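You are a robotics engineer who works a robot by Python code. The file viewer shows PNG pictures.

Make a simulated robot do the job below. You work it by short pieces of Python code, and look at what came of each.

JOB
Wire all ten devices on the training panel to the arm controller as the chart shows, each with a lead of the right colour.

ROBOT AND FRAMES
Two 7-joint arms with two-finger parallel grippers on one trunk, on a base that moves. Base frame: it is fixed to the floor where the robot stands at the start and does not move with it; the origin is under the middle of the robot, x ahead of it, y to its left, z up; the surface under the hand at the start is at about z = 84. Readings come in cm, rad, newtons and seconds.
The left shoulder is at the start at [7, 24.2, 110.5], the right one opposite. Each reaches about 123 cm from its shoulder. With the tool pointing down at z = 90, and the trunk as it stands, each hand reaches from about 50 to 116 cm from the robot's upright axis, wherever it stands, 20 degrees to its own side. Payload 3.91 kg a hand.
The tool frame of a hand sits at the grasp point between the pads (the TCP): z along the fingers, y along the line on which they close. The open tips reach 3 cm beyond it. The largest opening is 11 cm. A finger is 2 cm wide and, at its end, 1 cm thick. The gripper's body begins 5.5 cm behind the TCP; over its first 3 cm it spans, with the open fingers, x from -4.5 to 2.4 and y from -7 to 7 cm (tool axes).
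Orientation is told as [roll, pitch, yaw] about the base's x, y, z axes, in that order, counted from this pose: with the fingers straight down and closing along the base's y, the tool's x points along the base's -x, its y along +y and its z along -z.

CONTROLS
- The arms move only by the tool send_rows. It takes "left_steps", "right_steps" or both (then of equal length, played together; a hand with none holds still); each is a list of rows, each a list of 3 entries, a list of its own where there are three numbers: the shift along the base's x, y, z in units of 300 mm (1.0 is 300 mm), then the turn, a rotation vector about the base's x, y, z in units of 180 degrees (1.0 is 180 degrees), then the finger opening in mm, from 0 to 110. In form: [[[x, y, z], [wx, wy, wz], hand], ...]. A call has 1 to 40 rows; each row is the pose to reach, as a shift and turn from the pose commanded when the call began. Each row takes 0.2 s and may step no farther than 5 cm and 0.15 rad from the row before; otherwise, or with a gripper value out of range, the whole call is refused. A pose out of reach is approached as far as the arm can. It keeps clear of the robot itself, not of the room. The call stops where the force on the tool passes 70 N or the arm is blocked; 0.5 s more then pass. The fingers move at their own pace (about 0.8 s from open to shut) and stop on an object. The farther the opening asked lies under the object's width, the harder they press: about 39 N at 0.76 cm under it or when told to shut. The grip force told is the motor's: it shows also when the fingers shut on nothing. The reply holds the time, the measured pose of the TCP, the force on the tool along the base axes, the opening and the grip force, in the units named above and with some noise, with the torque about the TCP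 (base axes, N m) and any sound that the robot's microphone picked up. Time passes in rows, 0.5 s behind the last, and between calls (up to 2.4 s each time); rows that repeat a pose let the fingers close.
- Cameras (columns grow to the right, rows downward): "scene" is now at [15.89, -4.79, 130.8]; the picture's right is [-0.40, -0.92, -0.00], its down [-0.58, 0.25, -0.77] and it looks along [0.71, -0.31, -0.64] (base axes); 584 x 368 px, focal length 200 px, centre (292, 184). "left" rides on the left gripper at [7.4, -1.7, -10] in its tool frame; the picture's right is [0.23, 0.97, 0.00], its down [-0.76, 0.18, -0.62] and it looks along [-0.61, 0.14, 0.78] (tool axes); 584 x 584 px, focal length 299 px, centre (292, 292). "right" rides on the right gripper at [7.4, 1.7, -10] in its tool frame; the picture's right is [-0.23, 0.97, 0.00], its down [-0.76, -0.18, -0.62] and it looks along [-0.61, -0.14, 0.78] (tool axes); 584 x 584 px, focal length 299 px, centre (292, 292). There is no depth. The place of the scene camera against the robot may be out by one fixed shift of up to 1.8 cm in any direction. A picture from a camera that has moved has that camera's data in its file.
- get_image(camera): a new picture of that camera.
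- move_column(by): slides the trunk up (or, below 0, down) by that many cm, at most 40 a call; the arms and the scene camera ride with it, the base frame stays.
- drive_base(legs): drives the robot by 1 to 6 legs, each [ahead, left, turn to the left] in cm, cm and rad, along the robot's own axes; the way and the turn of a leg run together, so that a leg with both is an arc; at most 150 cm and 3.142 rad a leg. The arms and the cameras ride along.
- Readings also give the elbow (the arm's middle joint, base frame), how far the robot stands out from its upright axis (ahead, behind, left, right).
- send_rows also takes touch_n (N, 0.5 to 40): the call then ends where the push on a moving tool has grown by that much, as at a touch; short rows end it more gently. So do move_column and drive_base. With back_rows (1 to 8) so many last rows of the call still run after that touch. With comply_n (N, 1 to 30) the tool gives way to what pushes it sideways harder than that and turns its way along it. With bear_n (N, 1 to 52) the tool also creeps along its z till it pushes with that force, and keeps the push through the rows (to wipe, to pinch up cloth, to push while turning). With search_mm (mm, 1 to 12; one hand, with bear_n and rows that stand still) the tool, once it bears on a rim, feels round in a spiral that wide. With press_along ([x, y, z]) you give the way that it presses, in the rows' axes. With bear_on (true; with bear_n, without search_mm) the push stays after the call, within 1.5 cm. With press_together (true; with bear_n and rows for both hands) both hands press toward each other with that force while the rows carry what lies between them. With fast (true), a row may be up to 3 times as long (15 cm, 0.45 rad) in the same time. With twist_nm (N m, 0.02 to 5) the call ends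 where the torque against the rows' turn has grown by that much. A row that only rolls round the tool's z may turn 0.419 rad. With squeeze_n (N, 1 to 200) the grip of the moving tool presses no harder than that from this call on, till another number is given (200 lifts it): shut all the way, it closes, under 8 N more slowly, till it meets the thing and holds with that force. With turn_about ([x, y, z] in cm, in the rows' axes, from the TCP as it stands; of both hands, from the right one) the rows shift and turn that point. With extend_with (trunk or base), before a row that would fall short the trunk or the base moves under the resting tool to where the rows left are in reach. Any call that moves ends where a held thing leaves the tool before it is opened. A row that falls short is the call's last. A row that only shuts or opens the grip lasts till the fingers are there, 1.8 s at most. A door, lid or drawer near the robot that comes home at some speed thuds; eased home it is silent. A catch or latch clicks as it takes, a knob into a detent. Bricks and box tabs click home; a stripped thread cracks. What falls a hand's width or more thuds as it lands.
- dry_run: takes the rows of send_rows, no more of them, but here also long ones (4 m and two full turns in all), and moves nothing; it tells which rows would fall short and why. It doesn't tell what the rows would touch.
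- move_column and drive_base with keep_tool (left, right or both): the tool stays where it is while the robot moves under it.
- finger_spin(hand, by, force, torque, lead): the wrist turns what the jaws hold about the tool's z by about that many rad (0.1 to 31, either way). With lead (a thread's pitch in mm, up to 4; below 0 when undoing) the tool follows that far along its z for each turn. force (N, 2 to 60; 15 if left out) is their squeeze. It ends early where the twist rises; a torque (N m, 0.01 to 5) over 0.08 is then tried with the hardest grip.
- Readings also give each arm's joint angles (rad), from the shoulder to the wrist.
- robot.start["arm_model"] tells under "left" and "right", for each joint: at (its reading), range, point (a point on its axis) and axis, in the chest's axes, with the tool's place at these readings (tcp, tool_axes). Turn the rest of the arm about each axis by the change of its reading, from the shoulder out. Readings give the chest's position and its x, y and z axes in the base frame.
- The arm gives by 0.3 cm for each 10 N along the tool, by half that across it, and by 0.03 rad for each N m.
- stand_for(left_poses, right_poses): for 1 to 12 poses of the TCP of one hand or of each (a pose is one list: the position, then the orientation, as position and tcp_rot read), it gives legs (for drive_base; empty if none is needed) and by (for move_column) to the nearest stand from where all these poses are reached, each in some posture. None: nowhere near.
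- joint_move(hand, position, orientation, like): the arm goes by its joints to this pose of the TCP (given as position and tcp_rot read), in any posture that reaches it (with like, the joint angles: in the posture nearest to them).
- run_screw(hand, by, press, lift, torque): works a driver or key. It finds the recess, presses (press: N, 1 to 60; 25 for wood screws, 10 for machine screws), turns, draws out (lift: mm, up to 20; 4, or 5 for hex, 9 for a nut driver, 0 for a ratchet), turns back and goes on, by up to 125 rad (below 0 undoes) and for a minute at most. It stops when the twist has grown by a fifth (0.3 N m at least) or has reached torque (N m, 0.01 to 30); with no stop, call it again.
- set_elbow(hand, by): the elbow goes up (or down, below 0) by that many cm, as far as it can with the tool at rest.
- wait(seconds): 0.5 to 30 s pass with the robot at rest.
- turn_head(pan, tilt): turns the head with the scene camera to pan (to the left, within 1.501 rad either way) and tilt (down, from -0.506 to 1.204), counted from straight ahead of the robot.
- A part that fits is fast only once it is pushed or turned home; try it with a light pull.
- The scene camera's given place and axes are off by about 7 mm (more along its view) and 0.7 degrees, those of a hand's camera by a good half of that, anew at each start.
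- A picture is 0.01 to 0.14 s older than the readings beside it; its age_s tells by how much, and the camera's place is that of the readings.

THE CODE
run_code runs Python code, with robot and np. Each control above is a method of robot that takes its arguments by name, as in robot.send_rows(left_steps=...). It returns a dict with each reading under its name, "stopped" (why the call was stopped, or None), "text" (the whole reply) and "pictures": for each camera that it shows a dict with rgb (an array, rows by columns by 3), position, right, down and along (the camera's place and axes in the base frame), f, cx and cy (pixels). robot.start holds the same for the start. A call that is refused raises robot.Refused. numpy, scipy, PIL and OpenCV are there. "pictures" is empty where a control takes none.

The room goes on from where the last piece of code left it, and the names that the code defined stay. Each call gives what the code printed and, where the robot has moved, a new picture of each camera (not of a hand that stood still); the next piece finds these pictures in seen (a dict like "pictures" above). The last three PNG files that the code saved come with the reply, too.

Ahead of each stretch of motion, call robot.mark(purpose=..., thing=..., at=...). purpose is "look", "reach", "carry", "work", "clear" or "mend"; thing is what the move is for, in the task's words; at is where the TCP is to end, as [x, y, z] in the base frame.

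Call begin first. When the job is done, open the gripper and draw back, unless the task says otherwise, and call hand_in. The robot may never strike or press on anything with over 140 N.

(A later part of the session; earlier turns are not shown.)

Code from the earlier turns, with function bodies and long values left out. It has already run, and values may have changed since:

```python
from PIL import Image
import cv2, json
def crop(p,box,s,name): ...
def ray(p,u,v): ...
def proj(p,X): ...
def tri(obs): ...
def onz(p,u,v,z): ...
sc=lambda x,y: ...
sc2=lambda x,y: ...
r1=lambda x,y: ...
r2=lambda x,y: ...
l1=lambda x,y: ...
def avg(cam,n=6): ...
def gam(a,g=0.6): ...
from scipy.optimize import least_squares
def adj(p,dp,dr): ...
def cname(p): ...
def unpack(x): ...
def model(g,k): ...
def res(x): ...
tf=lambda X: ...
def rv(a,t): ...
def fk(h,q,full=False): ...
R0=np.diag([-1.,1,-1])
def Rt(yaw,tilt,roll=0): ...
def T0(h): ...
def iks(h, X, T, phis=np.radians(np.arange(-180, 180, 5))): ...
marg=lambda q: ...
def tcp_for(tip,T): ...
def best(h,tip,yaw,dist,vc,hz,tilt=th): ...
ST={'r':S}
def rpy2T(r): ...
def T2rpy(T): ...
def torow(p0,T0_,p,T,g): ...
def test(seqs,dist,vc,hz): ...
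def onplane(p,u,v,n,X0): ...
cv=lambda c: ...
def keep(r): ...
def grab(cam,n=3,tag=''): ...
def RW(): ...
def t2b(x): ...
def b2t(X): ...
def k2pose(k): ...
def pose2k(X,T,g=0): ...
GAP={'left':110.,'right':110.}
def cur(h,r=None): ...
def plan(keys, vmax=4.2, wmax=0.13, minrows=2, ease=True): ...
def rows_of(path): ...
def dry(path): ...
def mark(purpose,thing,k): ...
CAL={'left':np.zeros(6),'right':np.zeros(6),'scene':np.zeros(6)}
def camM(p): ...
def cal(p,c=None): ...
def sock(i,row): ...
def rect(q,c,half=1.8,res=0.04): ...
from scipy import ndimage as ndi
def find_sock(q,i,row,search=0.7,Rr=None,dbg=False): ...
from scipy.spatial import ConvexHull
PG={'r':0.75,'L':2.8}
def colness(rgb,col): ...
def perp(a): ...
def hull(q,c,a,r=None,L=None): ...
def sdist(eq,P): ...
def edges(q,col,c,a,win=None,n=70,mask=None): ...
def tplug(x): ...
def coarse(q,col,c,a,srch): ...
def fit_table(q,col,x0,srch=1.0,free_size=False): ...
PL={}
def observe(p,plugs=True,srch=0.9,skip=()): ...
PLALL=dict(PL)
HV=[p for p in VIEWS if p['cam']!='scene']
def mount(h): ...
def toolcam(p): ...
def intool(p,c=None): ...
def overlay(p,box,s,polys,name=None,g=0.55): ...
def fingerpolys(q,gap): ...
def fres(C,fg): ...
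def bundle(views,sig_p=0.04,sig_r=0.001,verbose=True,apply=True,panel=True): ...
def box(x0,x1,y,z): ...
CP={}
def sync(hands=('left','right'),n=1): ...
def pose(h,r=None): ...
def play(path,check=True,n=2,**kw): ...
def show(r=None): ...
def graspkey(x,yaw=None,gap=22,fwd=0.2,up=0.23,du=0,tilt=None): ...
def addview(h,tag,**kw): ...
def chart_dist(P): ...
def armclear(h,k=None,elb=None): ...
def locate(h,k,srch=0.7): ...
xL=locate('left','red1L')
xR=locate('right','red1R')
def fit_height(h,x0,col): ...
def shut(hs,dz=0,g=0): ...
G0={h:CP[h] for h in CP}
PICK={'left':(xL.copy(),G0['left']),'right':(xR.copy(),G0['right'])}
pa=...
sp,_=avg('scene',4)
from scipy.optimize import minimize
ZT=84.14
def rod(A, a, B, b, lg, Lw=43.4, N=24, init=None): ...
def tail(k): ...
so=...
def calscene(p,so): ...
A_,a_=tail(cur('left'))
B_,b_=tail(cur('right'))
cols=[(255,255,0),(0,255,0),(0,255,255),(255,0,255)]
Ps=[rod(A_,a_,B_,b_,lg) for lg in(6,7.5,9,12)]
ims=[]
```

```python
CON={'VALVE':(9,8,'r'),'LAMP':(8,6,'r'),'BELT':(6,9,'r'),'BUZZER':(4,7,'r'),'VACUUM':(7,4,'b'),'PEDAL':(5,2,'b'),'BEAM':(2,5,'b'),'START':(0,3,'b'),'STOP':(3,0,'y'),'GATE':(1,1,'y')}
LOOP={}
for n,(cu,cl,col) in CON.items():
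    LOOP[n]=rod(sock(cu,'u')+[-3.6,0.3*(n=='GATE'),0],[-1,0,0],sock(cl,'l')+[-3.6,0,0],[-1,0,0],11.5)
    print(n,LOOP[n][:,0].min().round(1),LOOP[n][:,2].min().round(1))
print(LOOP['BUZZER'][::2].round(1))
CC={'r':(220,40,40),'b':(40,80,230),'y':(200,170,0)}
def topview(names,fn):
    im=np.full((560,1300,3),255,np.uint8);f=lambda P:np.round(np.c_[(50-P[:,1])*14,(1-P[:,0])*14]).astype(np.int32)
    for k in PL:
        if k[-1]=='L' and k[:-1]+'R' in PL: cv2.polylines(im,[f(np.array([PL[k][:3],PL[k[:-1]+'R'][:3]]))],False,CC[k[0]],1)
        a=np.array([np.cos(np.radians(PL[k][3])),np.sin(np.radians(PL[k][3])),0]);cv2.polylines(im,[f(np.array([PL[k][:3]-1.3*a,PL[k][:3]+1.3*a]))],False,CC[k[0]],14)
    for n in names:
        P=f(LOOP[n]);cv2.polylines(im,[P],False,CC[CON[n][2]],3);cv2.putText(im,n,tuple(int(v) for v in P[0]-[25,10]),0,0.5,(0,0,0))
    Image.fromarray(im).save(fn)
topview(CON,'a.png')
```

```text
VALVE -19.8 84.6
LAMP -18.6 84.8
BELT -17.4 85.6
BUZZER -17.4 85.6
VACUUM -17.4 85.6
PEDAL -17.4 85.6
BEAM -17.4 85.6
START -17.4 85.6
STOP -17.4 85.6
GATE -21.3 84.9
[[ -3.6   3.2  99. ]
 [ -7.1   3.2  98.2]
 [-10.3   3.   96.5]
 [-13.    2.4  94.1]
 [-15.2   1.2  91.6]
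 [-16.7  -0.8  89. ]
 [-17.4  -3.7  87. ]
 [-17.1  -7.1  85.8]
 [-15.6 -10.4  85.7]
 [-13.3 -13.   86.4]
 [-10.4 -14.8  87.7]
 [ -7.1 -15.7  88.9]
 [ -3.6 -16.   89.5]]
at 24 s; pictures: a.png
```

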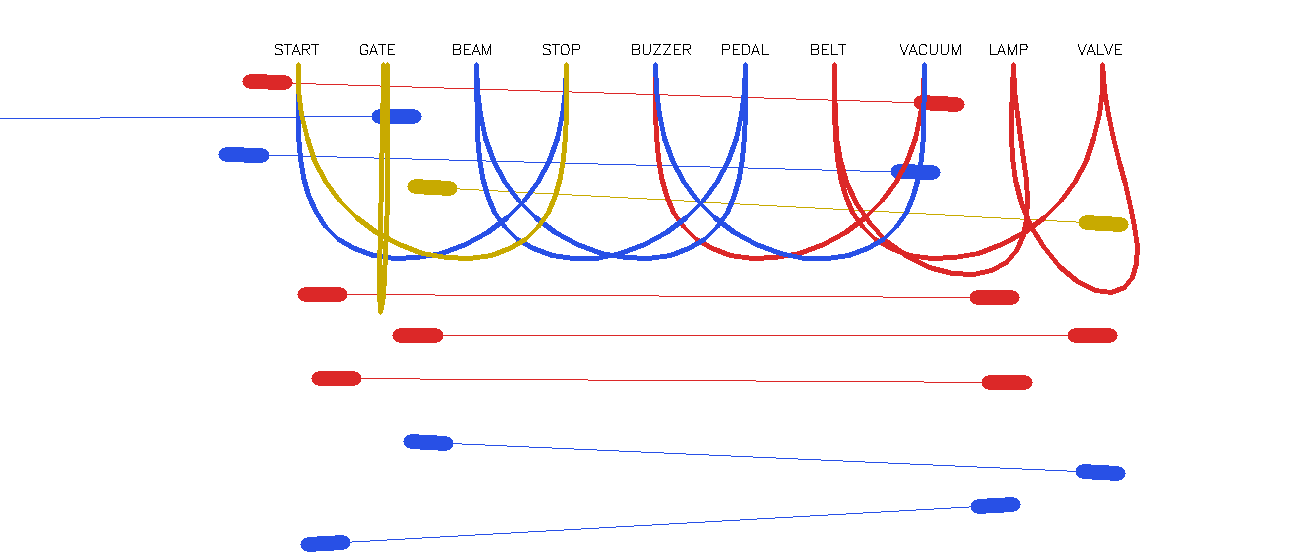

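```python
TH=Rt(0,np.radians(50))   # tool axes in the hand-level frame
def h2tool(P): return np.asarray(P,float)@TH+[0,0,3]
def hplug(x):
    y,p=np.radians(x[3:5]);return h2tool(x[:3]),np.array([np.cos(p)*np.cos(y),np.cos(p)*np.sin(y),np.sin(p)])@TH
def prior_inhand(x,p):
    c=((t2b(x[:3])-p['X'])@p['T']-[0,0,3])@TH.T;a=(tplug(x)[1]@p['T'])@TH.T
    return np.array([c[0],0,c[2],0,np.degrees(np.arcsin(a[2]))])
def fingmask(q,gap,c,a):
    H_,W_=584,584;m=np.zeros((H_,W_),np.uint8)
    for s in(-1,1):
        P=np.array([[x,s*(gap/2+0.04+y),z] for x in(-1,1) for y in(0,1.2) for z in(-3,3)]);uv=proj(q,P)
        cv2.fillConvexPoly(m,np.round((uv[ConvexHull(uv).vertices]-0.5)*16).astype(np.int32),1,shift=4)
    return m
PG['rs']=0.38
def ring_edges(q,col,c,a,r,n=40):
    C=ndi.gaussian_filter(colness(q['rgb'],col),0.4);b,e=perp(a);an=np.linspace(0,2*np.pi,n,endpoint=False)
    P=proj(q,c+r*(np.outer(np.cos(an),b)+np.outer(np.sin(an),e)));m=P.mean(0);N=(P-m)/np.linalg.norm(P-m,axis=1)[:,None]
    t=np.arange(-3,3.01,0.2);pr=ndi.map_coordinates(C,[P[:,1:]+N[:,1:]*t-0.5,P[:,:1]+N[:,:1]*t-0.5],order=1);out=[]
    for i in range(n):
        lw=pr[i,:8].min();hi=pr[i,-10:].max()
        if hi<10 or lw>0.3*hi: continue
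        j=np.argmax(pr[i,:8]==lw);k=len(t)-10+pr[i,-10:].argmax()
        out.append(P[i]+N[i]*(t[j]+0.2*((1-np.clip((pr[i,j:k+1]-lw)/(hi-lw),0,1)).sum()-0.5)))
    return np.array(out).reshape(-1,2)
def edges2(q,col,c,a,fm,n=80,win=2.5):
    C=ndi.gaussian_filter(colness(q['rgb'],col),0.4);Vv,eq=hull(q,c,a)
    cl=np.vstack([Vv,Vv[:1]]);s=np.r_[0,np.cumsum(np.linalg.norm(np.diff(cl,axis=0),axis=1))];ss=np.linspace(0,s[-1],n,endpoint=False)
    P=np.c_[np.interp(ss,s,cl[:,0]),np.interp(ss,s,cl[:,1])];N=eq[(P@eq[:,:2].T+eq[:,2]).argmax(1),:2]
    t=np.arange(-win-1.6,win+1.6,0.2);pr=ndi.map_coordinates(C,[P[:,1:]+N[:,1:]*t-0.5,P[:,:1]+N[:,:1]*t-0.5],order=1);out=[]
    for i in range(n):
        o=P[i]+N[i]*0.3
        if fm[int(o[1]),int(o[0])]: continue
        j=np.gradient(pr[i])[8:-8].argmin()+8;hi=pr[i,j-8:j].max();lw=pr[i,j+8]
        if hi<10 or lw>0.3*hi: continue
        j0=j-8+pr[i,j-8:j].argmax()
        out.append(P[i]+N[i]*(t[j0]+0.2*(np.clip((pr[i,j0:j+9]-lw)/(hi-lw),0,1).sum()-0.5)))
    return np.array(out).reshape(-1,2)
def inhand(p,col,x0,draw=True,xs=None):
    q=intool(p);x=np.array(x0 if xs is None else xs,float);z=np.r_[x,0,PG['rs']]
    for it in range(4):
        c,a=hplug(x);fm=fingmask(q,p['gap'],c,a);E=edges2(q,col,c,a,fm,win=3 if it<2 else 1.6);E2=ring_edges(q,col,c-a*1.3,a,z[6])
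        def f(z):
            c,a=hplug(z);r=[(sdist(hull(q,c,a)[1],E)-z[5])/0.4]
            if len(E2): r.append(sdist(hull(q,c-a*1.3,a,z[6],1e-3)[1],E2)/0.6)
            return np.concatenate(r+[(z[:5]-x0)/[0.05,0.05,0.15,3,3],[z[5]/0.25,(z[6]-PG['rs'])/0.02]])
        s=least_squares(f,z,loss='soft_l1',x_scale=[.1,.1,.1,2,2,1,.05]);z=s.x;x=z[:5]
    c,a=hplug(x);tip=(c+a*2.6-[0,0,3])@TH.T
    print(p['cam'],'inhand',x,'prior',np.array(x0),'bias %.2f rs %.2f'%(z[5],z[6]),'n',len(E),len(E2),'rms %.2f'%np.sqrt(np.mean(s.fun**2)),'pin tip',tip)
    im=overlay(p,(265,212,320,267),11,[(hull(q,c,a)[0],(255,255,0),True),(hull(q,c-a*1.3,a,0.6,1e-3)[0],(255,255,0),True),(hull(q,c-a*1.3,a,z[6],1e-3)[0],(0,255,255),True)]+[([e],(0,255,0),False) for e in np.vstack([E,E2])],g=0.5) if draw else None
    return x,im
sync(n=5);IH={};ims=[];ims0=[]
for h in ['left','right']:
    x0=prior_inhand(*PICK[h]);_,im0=inhand(G0[h],'r',x0);IH[h],im=inhand(CP[h],'r',x0);ims.append(im);ims0.append(im0)
Image.fromarray(np.vstack([np.hstack(ims0),np.hstack(ims)])).save('a.png')
for h in ['left','right']:
    p=addview(h,'carry1',plugs=False,srch=0.5);print(h,list(p['obs']))
bundle(HV)
```

```text
left inhand [-0.05 -0.02 -0.27  0.84 -1.94] prior [-0.05  0.   -0.18  0.    0.14] bias 0.06 rs 0.36 n 19 20 rms 0.65 pin tip [ 2.55  0.02 -0.35]
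left inhand [-0.05 -0.   -0.34  0.69  1.36] prior [-0.05  0.   -0.18  0.    0.14] bias -0.20 rs 0.37 n 37 29 rms 0.50 pin tip [ 2.55  0.03 -0.28]
right inhand [-0.07 -0.03 -0.27  1.34  2.25] prior [-0.06  0.   -0.3   0.    0.13] bias 0.34 rs 0.39 n 24 25 rms 0.64 pin tip [ 2.53  0.04 -0.17]
right inhand [-0.07 -0.01 -0.29  1.16  2.11] prior [-0.06  0.   -0.3   0.    0.13] bias 0.65 rs 0.39 n 36 30 rms 0.52 pin tip [ 2.53  0.04 -0.19]
left [(0, 'l'), (1, 'l'), (2, 'l'), (3, 'l'), (5, 'l'), (6, 'l'), (7, 'l'), (0, 'u'), (1, 'u'), (2, 'u'), (3, 'u'), (5, 'u'), (6, 'u')]
right [(6, 'l'), (7, 'l'), (8, 'l'), (9, 'l')]
left [-0.06  0.2   0.19 -0.27  0.21  0.15] sd [0.02 0.04 0.04 0.06 0.06 0.05]
right [-0.34  0.01  0.02 -0.01  0.09  0.11] sd [0.02 0.04 0.04 0.07 0.06 0.05]
panel [73.8647, -44.1264, -0.3385, 6.3891, 89.4843, 98.9612, 84.7032, 0.0852, 2.9948, 0.9782] sd [0.038, 0.026, 0.001, 0.005, 0.04, 0.039, 0.046, 0.015, 0.051, 0.011] finger rms 0.42
   right stand 13 rms 0.21 [-0.07  0.01 -0.01 -0.09 -0.03 -0.01]
   left stand 25 rms 0.17 [ 0.01 -0.    0.01 -0.02  0.02 -0.02]
   right way1 13 rms 0.08 [ 0.01 -0.04  0.06  0.05  0.    0.06]
   left way1 10 rms 0.05 [ 0.   -0.02  0.01  0.03  0.   -0.01]
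   left start 8 rms 0.10 [-0.05 -0.08  0.03 -0.04  0.01  0.04]
   right start 17 rms 0.07 [-0.01 -0.03 -0.    0.01  0.03 -0.05]
   left pre1 1 rms 0.02 [-0.04  0.   -0.01 -0.   -0.02 -0.  ]
   right pre1 7 rms 0.10 [-0.06 -0.02 -0.    0.03 -0.04 -0.08]
   left carry1 13 rms 0.04 [ 0.01  0.1   0.02 -0.02 -0.01  0.06]
   right carry1 4 rms 0.05 [ 0.02  0.04 -0.07 -0.02  0.04 -0.01]
at 24 s; pictures: a.png
```

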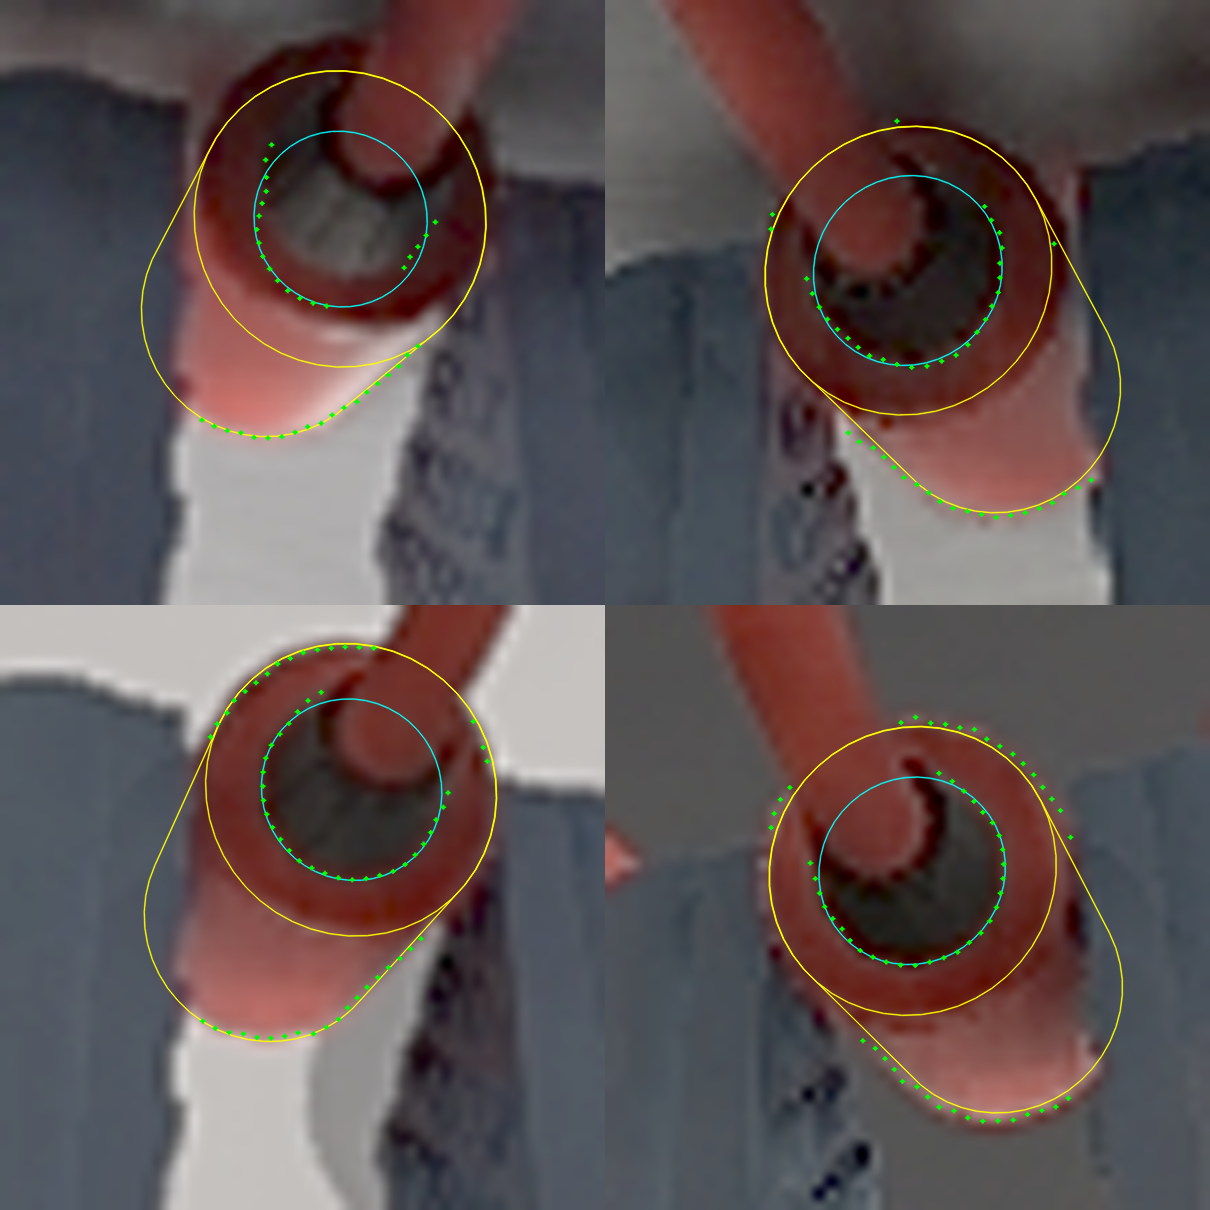

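```python
PIN=2.5
def pin_tool(h):
    c,a=hplug(IH[h]);return c+a*PIN,a
def key_for_pin(h,P,roll=0,gap=0,dyaw=0,dtilt=0):
    x=IH[h];T=Rt(np.radians(dyaw),np.radians(dtilt),np.radians(roll))@R0@Rt(np.radians(-x[3]),np.radians(50-0.7*x[4]))
    pt,a=pin_tool(h);X=t2b(P)-RW()@T@pt;return pose2k(X,RW()@T,gap)
def pin_now(h,corr=None):
    X,T=pose(h);pt,a=pin_tool(h);return b2t(X+T@pt)+(0 if corr is None else corr),(T@a)@RW()
def viewcorr(h,skip=(),srch=0.4,verbose=True):
    # shift of the camera (table frame) that makes the seen sockets agree with the panel model
    p=CP[h];ob=observe(p,plugs=False,srch=srch,skip=skip);ks=list(ob)
    if not ks: print(h,'no sockets seen');return np.zeros(3)
    X=t2b(np.array([sock(*k) for k in ks]));uv=np.array([ob[k] for k in ks]);q=cal(p)
    f=lambda d:np.r_[(proj(adj(q,RW()@d[:3],d[3:]),X)-uv).ravel()/0.2,d[:3]/0.08,d[3:]/0.001]
    s=least_squares(f,np.zeros(6),loss='soft_l1');d=s.x;Xp=t2b(pin_now(h)[0])
    corr=d[:3]+np.cross(d[3:],Xp-q['position'])@RW()
    if verbose: print(h,'sockets',ks,'corr',corr,'rms %.2f'%np.sqrt(np.mean(s.fun**2)))
    return corr
TG={'left':(4,'u'),'right':(7,'l')}
for h in TG: IH[h],_=inhand(CP[h],'r',prior_inhand(*PICK[h]),False)
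kk={h:key_for_pin(h,sock(*TG[h])+[-0.7,0,0]) for h in TG};print(kk)
pa=plan({h:[kk[h]+[-1.5,0,0.2,0,0,0,0],kk[h]] for h in TG},vmax=2.5);print(len(pa['left']))
mark('carry','red lead, BUZZER to OUT 2',kk['right'])
play(pa,n=4);show()
for h in TG:
    c=viewcorr(h);P,a=pin_now(h,c);print(h,'pin-socket',P-sock(*TG[h]),a)
ims=[]
for h in TG:
    q=cal(CP[h]);an=np.linspace(0,2*np.pi,40);ring=np.c_[0*an,np.cos(an),np.sin(an)]
    ims.append(overlay(CP[h],(245,200,345,290),7,[(proj(q,t2b(sock(*TG[h])+ring*r_)),(255,255,0),True) for r_ in(1.2,0.2)]+[([proj(q,t2b(pin_now(h)[0]))],(0,255,0),False)],g=0.5))
Image.fromarray(np.hstack(ims)).save('a.png')
```

```text
left inhand [-0.05 -0.   -0.33  0.66  1.27] prior [-0.06  0.   -0.18  0.    0.14] bias -0.19 rs 0.37 n 37 29 rms 0.50 pin tip [ 2.55  0.03 -0.28]
right inhand [-0.06 -0.01 -0.29  1.16  2.04] prior [-0.05  0.   -0.3   0.    0.13] bias 0.70 rs 0.39 n 37 30 rms 0.57 pin tip [ 2.54  0.04 -0.2 ]
{'left': array([-3.14,  3.2 , 99.28, -0.66, 49.11,  0.  ,  0.  ]), 'right': array([ -3.13, -15.96,  89.75,  -1.16,  48.57,   0.  ,   0.  ])}
6
t 26.2 stopped None
left [-3.17  3.07 99.29 -0.31 49.21 -0.01] gap 1.17 grip 38.9 F [ 0.25  0.19 -0.2 ] q [ 1.48  0.51 -1.8   1.69  0.54 -1.13  1.55] elb [-41.  47. 128.]
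right [ -3.22 -15.9   89.78  -1.24  48.45  -0.03] gap 1.12 grip 39.4 F [ 0.57 -0.12 -0.3 ] q [ 1.6   0.57 -2.17  1.68 -2.69  0.89 -1.33] elb [-43. -51. 133.]
left sockets [(2, 'l'), (3, 'l'), (4, 'l'), (5, 'l'), (1, 'u'), (2, 'u'), (3, 'u'), (5, 'u'), (6, 'u')] corr [ 0.05  0.09 -0.09] rms 0.51
left pin-socket [-0.68 -0.03 -0.08] [1.   0.01 0.01]
right sockets [(6, 'l'), (8, 'l'), (9, 'l')] corr [-0.   -0.02  0.05] rms 0.34
right pin-socket [-0.79  0.04  0.08] [ 1.   -0.    0.01]
at 26 s; pictures: scene, right, left, a.png
```

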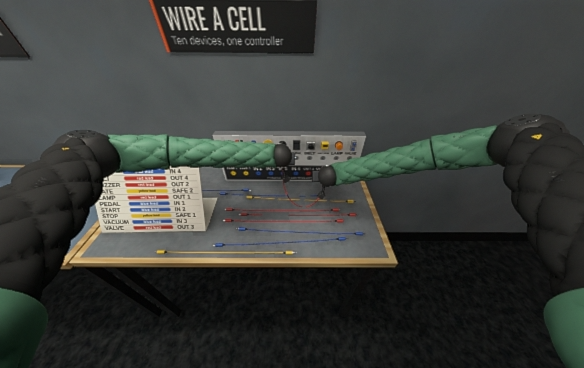

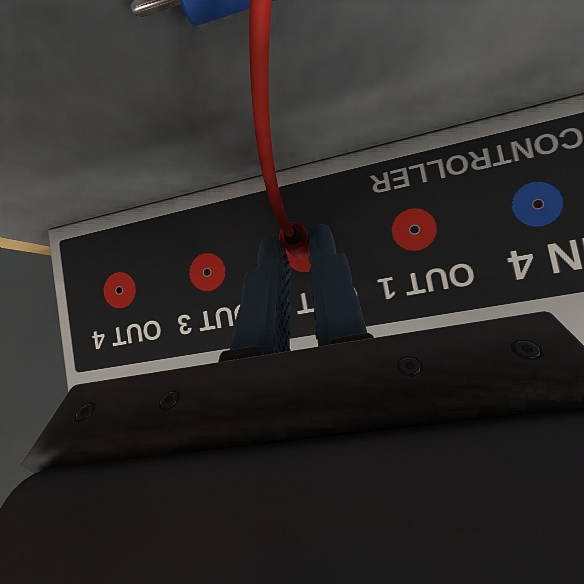

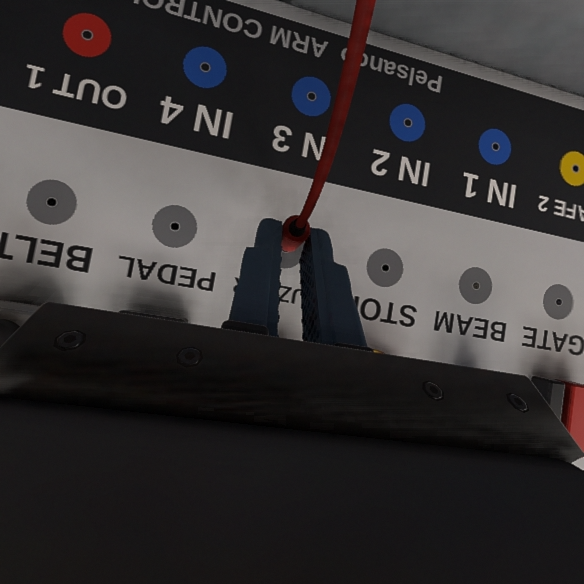

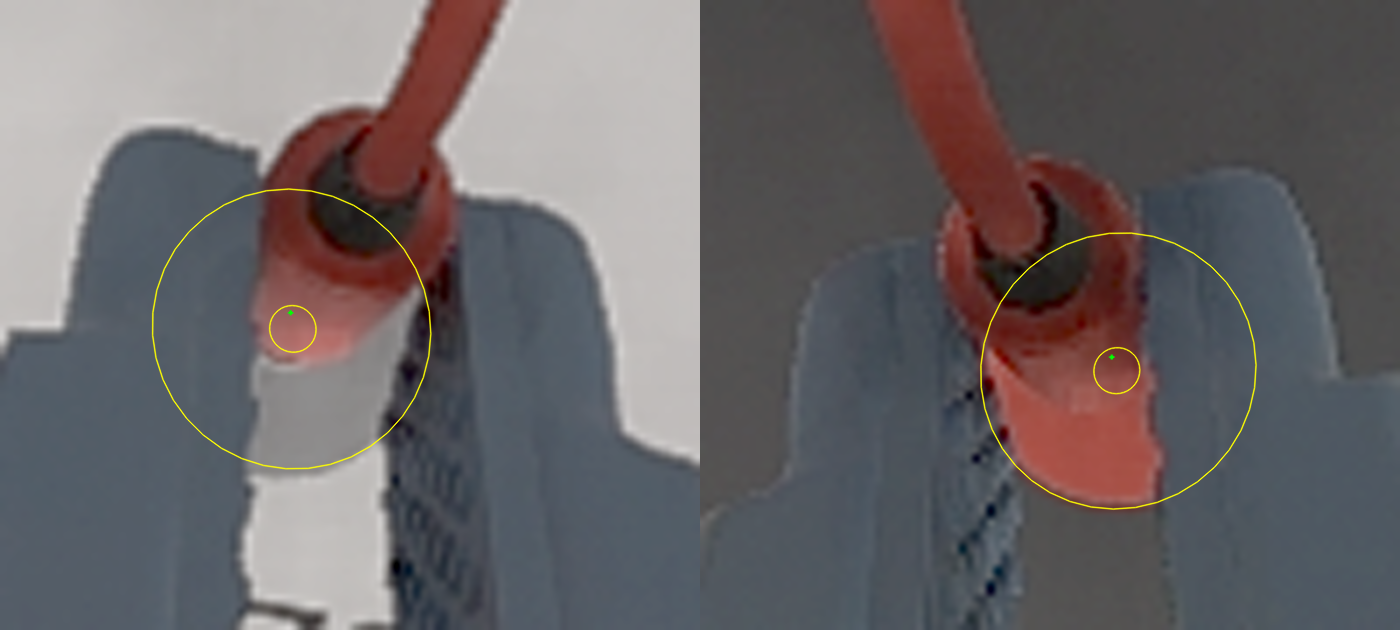

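```python
CORR={}
def push_path(h,depths,lat=True):
    P,a=pin_now(h,CORR[h]);e=P-sock(*TG[h]);k=cur(h)
    return np.array([k+np.r_[d-e[0],-e[1]*lat,-e[2]*lat,0,0,0,0] for d in depths])
def pinrep(h,skip=()):
    CORR[h]=viewcorr(h,skip,verbose=False);P,a=pin_now(h,CORR[h]);e=P-sock(*TG[h])
    print(h,TG[h],'pin-socket',e,'axis',a,'F',np.array(ST['r'][h+'_ft_force'])@RW(),'gap',ST['r'][h+'_finger_gap'],'corr',CORR[h]);return e
h='right';pinrep(h)
mark('work','red lead, plug into OUT 2',key_for_pin(h,sock(*TG[h])+[1.2,0,0]))
r=play({h:push_path(h,[-0.4,-0.15,0.1,0.35,0.6,0.9,1.2])},check=False,n=3,touch_n=6);print(r['text']);pinrep(h)
_,im=inhand(CP[h],'r',prior_inhand(*PICK[h]));Image.fromarray(im).save('a.png')
```

```text
right (7, 'l') pin-socket [-0.79  0.04  0.08] axis [ 1.   -0.    0.01] F [ 0.57 -0.12 -0.3 ] gap 1.12 corr [-0.   -0.02  0.05]
t: 28.2
left_position: [69.84, -39.38, 101.07]
left_tcp_rot: [0.005, -0.859, -0.345]
left_ft_force: [0.3, -1.1, -0.1]
left_moment: [0.0, -0.02, 0.03]
left_finger_gap: 1.17
left_gripper_force: 39.1
left_joint angles: [1.475, 0.506, -1.803, 1.695, 0.536, -1.127, 1.546]
left_elbow: [50.48, 13.66, 128.02]
right_position: [64.64, -57.81, 91.73]
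right_tcp_rot: [0.0, -0.853, -0.357]
right_ft_force: [1.7, 0.5, 0.2]
right_moment: [0.0, -0.07, 0.01]
right_finger_gap: 1.12
right_gripper_force: 38.9
right_joint angles: [1.593, 0.559, -2.161, 1.635, -2.679, 0.871, -1.351]
right_elbow: [16.73, -77.73, 132.59]
right joints allow a turn about the tool's z of: [5.061, -1.92]
trunk travel left (down, up): [-78.0, 16.0]
robot x, y, heading: [-18.04, -12.41, -0.338]
stands out: [96.0, 27.0, 56.0, 60.2]
chest position: [-16.46, -12.92, 133.42]
chest axes: [[0.9433, -0.3317, -0.0115], [0.3317, 0.9434, 0.0005], [0.0107, -0.0043, 0.9999]]
head pan, tilt: [0.002, 0.723]
stopped in row 7 (right hand): the force on the tool changed by as much as was asked; the commanded pose now lies on the row's line, as far along as the tool got
right (7, 'l') pin-socket [0.73 0.05 0.03] axis [ 1.   -0.    0.01] F [1.44 1.04 0.2 ] gap 1.12 corr [-0.09  0.01  0.  ]
right inhand [-0.05  0.04 -0.27  3.48  3.21] prior [-0.05  0.   -0.3   0.    0.13] bias 0.78 rs 0.39 n 15 30 rms 0.73 pin tip [ 2.54  0.2  -0.12]
at 28 s; pictures: scene, right, a.png
```

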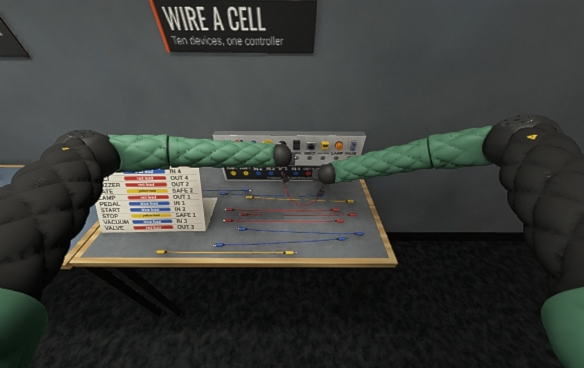

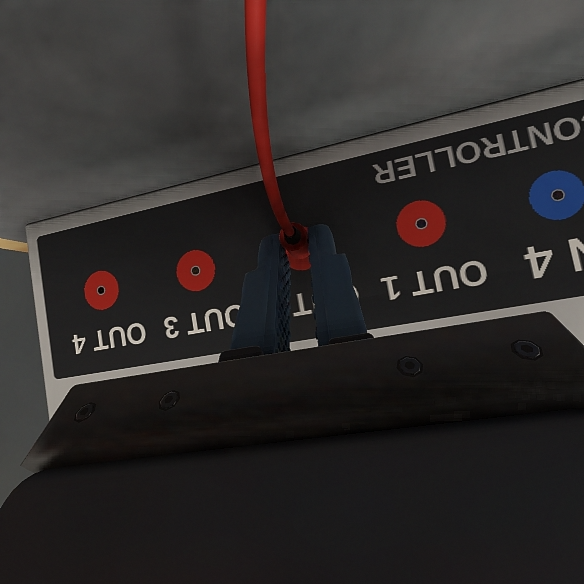

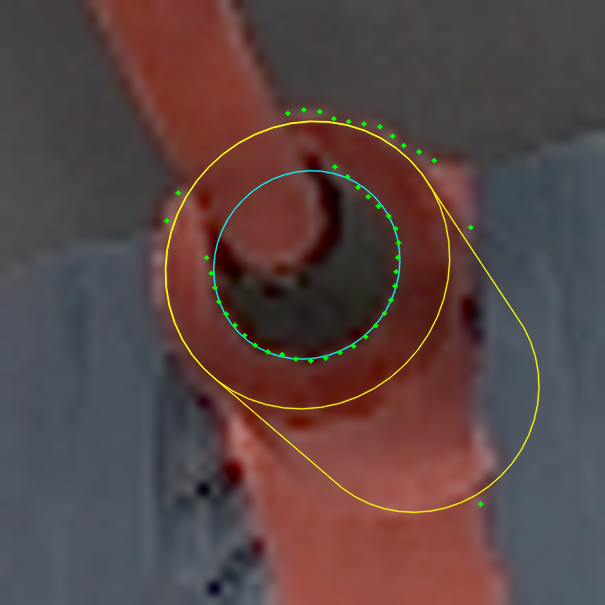

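```python
def brief(r):
    L=r['text'].split('\n');return ' | '.join(l for l in L if not any(l.startswith(x) for x in('left_','right_','t:','trunk travel','robot x','stands out','chest','head pan','left joints allow','right joints allow')))
r=play({h:push_path(h,[0.95,1.15,1.35,1.55,1.75],lat=False)},check=False,n=3,touch_n=15);print(brief(r));pinrep(h)
_,im=inhand(CP[h],'r',prior_inhand(*PICK[h]));Image.fromarray(im).save('a.png')
```

```text
heard: snap | stopped in row 5 (right hand): the force on the tool changed by as much as was asked; the commanded pose now lies on the row's line, as far along as the tool got
right (7, 'l') pin-socket [1.28 0.05 0.01] axis [1.   0.   0.01] F [-0.55  0.97  0.7 ] gap 1.12 corr [-0.03  0.   -0.06]
right inhand [-0.06 -0.08 -0.13 -2.23  9.31] prior [-0.05  0.   -0.3   0.    0.13] bias 1.21 rs 0.40 n 16 31 rms 1.07 pin tip [ 2.5  -0.18  0.29]
at 30 s; pictures: scene, right, a.png
```

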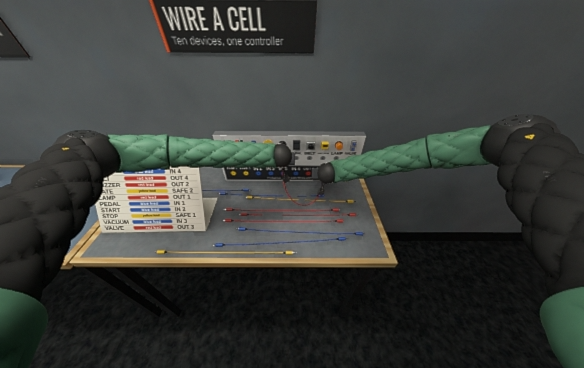

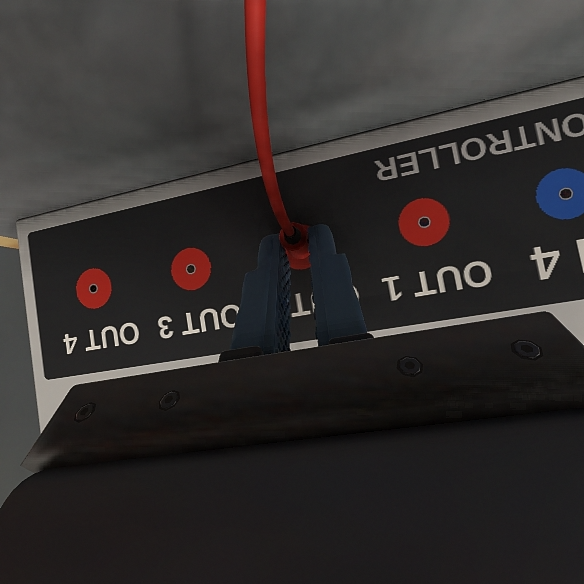

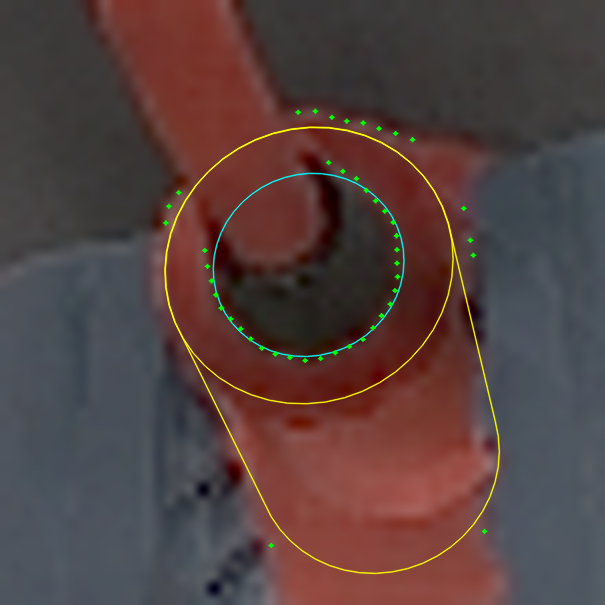

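```python
h='left';pinrep(h)
mark('work','red lead, plug into BUZZER',key_for_pin(h,sock(*TG[h])+[1.2,0,0]))
r=play({h:push_path(h,[-0.35,-0.05,0.3,0.65,0.95,1.2,1.4,1.6,1.8])},check=False,n=3,touch_n=15);print(brief(r));e=pinrep(h)
if 'snap' in r['text']:
    e0={h:pinrep(h) for h in TG}
    r=play({h:np.array([cur(h)+[-d,0,0,0,0,0,0] for d in(0.07,0.14)]) for h in TG},check=False,n=3,touch_n=3);print(brief(r))
    for h in TG: pinrep(h)
```

```text
left (4, 'u') pin-socket [-0.68 -0.02 -0.07] axis [1.   0.01 0.01] F [-0.08  1.14 -0.1 ] gap 1.17 corr [ 0.06  0.09 -0.11]
heard: snap | stopped in row 9 (left hand): the force on the tool changed by as much as was asked; the commanded pose now lies on the row's line, as far along as the tool got
left (4, 'u') pin-socket [1.05 0.03 0.06] axis [1.   0.01 0.01] F [-1.6   2.72  1.5 ] gap 1.17 corr [ 0.02  0.2  -0.04]
left (4, 'u') pin-socket [1.05 0.03 0.06] axis [1.   0.01 0.01] F [-1.6   2.72  1.5 ] gap 1.17 corr [ 0.02  0.2  -0.04]
right (7, 'l') pin-socket [1.27 0.05 0.01] axis [1.   0.01 0.02] F [-0.89  1.91  1.5 ] gap 1.12 corr [ 0.04 -0.04 -0.01]
stopped in row 2 (right hand): the force on the tool changed by as much as was asked; the commanded pose now lies on the row's line, as far along as the tool got
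left (4, 'u') pin-socket [1.04 0.03 0.07] axis [1.   0.01 0.01] F [1.7  2.08 2.8 ] gap 1.17 corr [-0.01  0.12  0.03]
right (7, 'l') pin-socket [1.28 0.05 0.01] axis [1.   0.01 0.01] F [-0.2   0.57 -0.5 ] gap 1.12 corr [-0.01  0.01 -0.04]
at 34 s; pictures: scene, left
```

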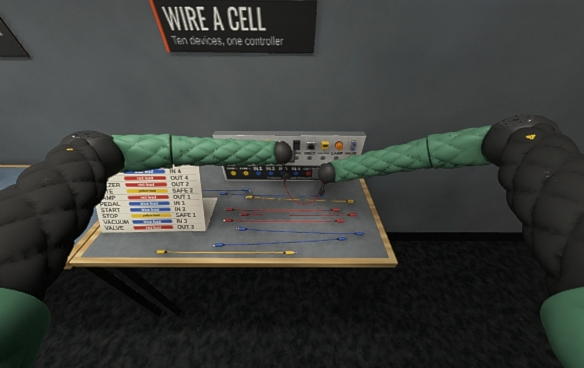

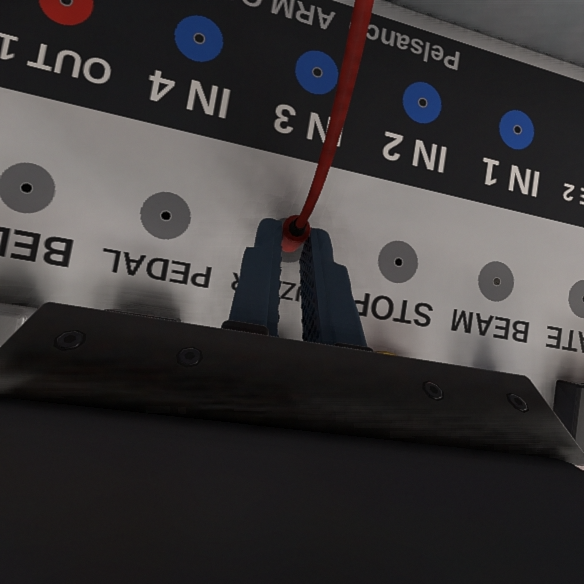

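```python
DONE={'BUZZER':'red1'};OCC={(4,'u'),(7,'l')}
def used(n):
    for s in 'LR': PL.pop(n+s,None)
used('red1')
for h in ['left','right']: addview(h,'in1',plugs=False,srch=0.5,skip=OCC)
def release(hs,gap=24):
    return play({h:np.array([np.r_[cur(h)[:6],gap]]) for h in hs},check=False,n=1)
cL,cR=cur('left'),cur('right');cL[6]=cR[6]=24
gL=graspkey(PL['blue2L']);gR=graspkey(PL['blue2R'])
hL=gL+[0,0,5,-4,-3,0,0];hR=gR+[0,-1.5,6,4,-3,0,0]
mark('clear','red lead',cR+[-3,0,4,0,0,0,0])
release(['left','right'])
pa=plan({'left':[cL+[-1.5,0,2,0,0,0,0],[-8,14,104,25,48,0,24],[-10,28,97,70,47,0,22],hL],
         'right':[cR+[-1.5,0,2.2,0,0,0,0],[-7.5,-18,98,-25,48,0,24],[-10.5,-18,97,-70,47,0,22],hR]})
print(len(pa['left']))
mark('reach','blue lead',gL)
play(pa,n=3);show();print(armclear('left'))
sp,_=avg('scene',4);sp['cam']='scene';crop(gam(sp['rgb'],0.7),(200,120,400,260),7,'b.png')
```

```text
15
t 39.4 stopped None
left [-10.08  32.83  90.06  84.49  46.79  -0.1 ] gap 2.25 grip 0.1 F [-0.14  0.69  0.1 ] q [ 1.29  0.61 -1.66  1.47  0.78 -1.89  2.36] elb [-46.  52. 120.]
right [-11.28 -17.11  91.04 -87.55  47.09   0.12] gap 2.22 grip 0.0 F [ 0.91  0.43 -0.1 ] q [ 1.49  0.34 -1.97  1.39 -1.98  1.85 -0.5 ] elb [-38. -39. 128.]
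7.667330705690254
at 39 s; pictures: scene, right, left, b.png
```

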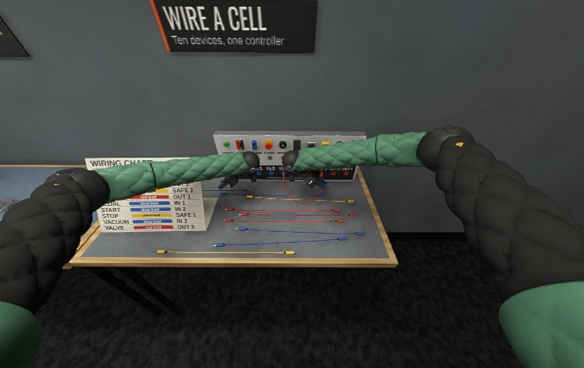

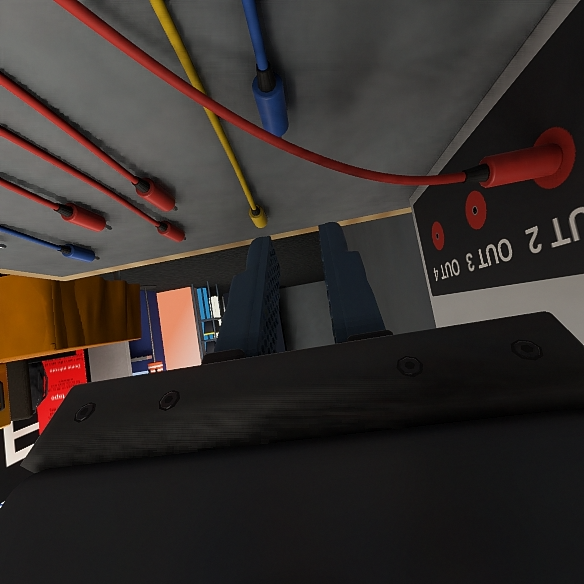

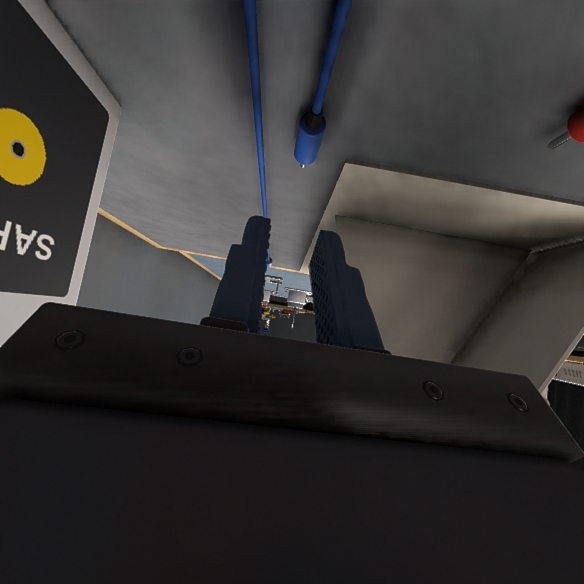

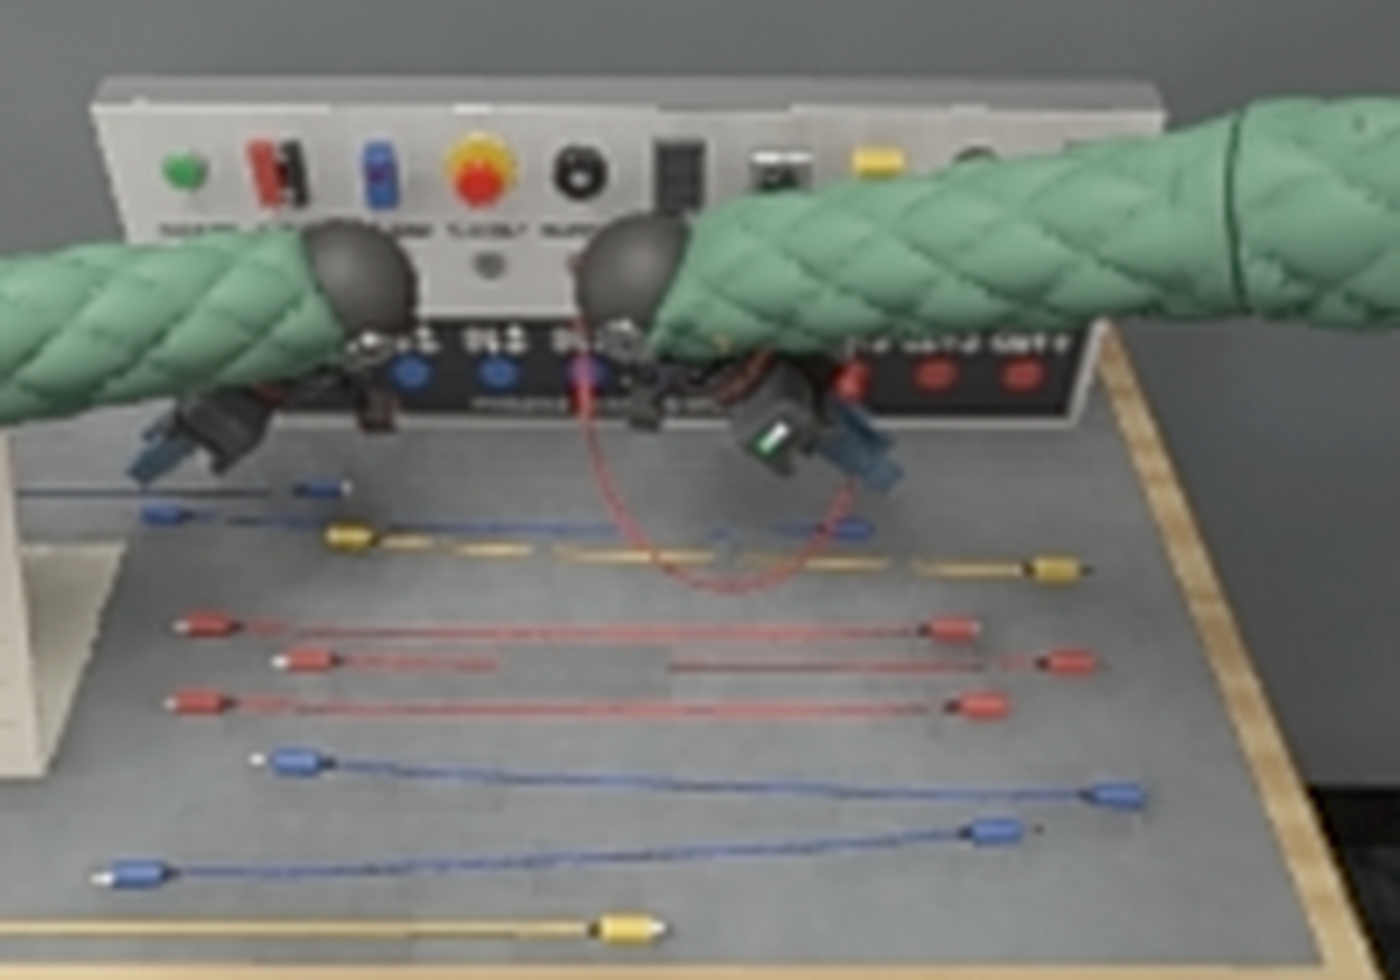

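```python
xL=locate('left','blue2L');xR=locate('right','blue2R')
def blend(x,k,w=0.5):
    # along the plug the earlier survey is as good as this grazing view
    a=np.array([np.cos(np.radians(x[3])),np.sin(np.radians(x[3])),0]);d=(x[:3]-PL[k][:3])@a;x=x.copy()
    if abs(d)<0.5: x[:3]-=w*d*a
    return x
xL=blend(xL,'blue2L');xR=blend(xR,'blue2R')
gL=graspkey(xL,up=0.25);gR=graspkey(xR,up=0.25)
pa=plan({'left':[gL+[0,0,2.8,-1,-1,0,0],gL+[0,0,1.3,0,0,0,0],gL],'right':[gR+[-0.1,-4,2.0,0,-1,0,0],gR+[-0.05,-2.5,0.7,0,0,0,0],gR]},vmax=1.2,wmax=0.05)
print(len(pa['left']))
play(pa,touch_n=6,n=3);print(brief(ST['r']));show();print(gL,gR,armclear('left'))
sp,_=avg('scene',4);sp['cam']='scene';crop(gam(sp['rgb'],0.7),(200,120,400,260),7,'b.png')
```

```text
blue2L seen [-10.1   32.96  84.7   87.56] shift [-0.07  0.33  0.   -1.01] 51 0.67
blue2R seen [-11.27 -15.44  84.7  -89.72] shift [ 0.   -0.07  0.    1.72] 57 1.04
10

t 43.7 stopped None
left [-10.04  32.96  84.84  87.43  49.83  -0.01] gap 2.28 grip 0.6 F [0.2  1.55 1.7 ] q [ 1.23  0.56 -1.68  1.37  0.75 -1.89  2.4 ] elb [-45.  49. 117.]
right [-11.38 -15.68  84.86 -89.66  50.1    0.09] gap 2.22 grip 0.3 F [-0.43 -0.58  0.9 ] q [ 1.42  0.26 -2.    1.27 -2.    1.85 -0.47] elb [-38. -35. 124.]
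[-10.1   33.    84.95  87.56  50.     0.    22.  ] [-11.27 -15.6   84.95 -89.72  50.     0.    22.  ] 6.793255231977831
at 44 s; pictures: scene, right, left, b.png
```

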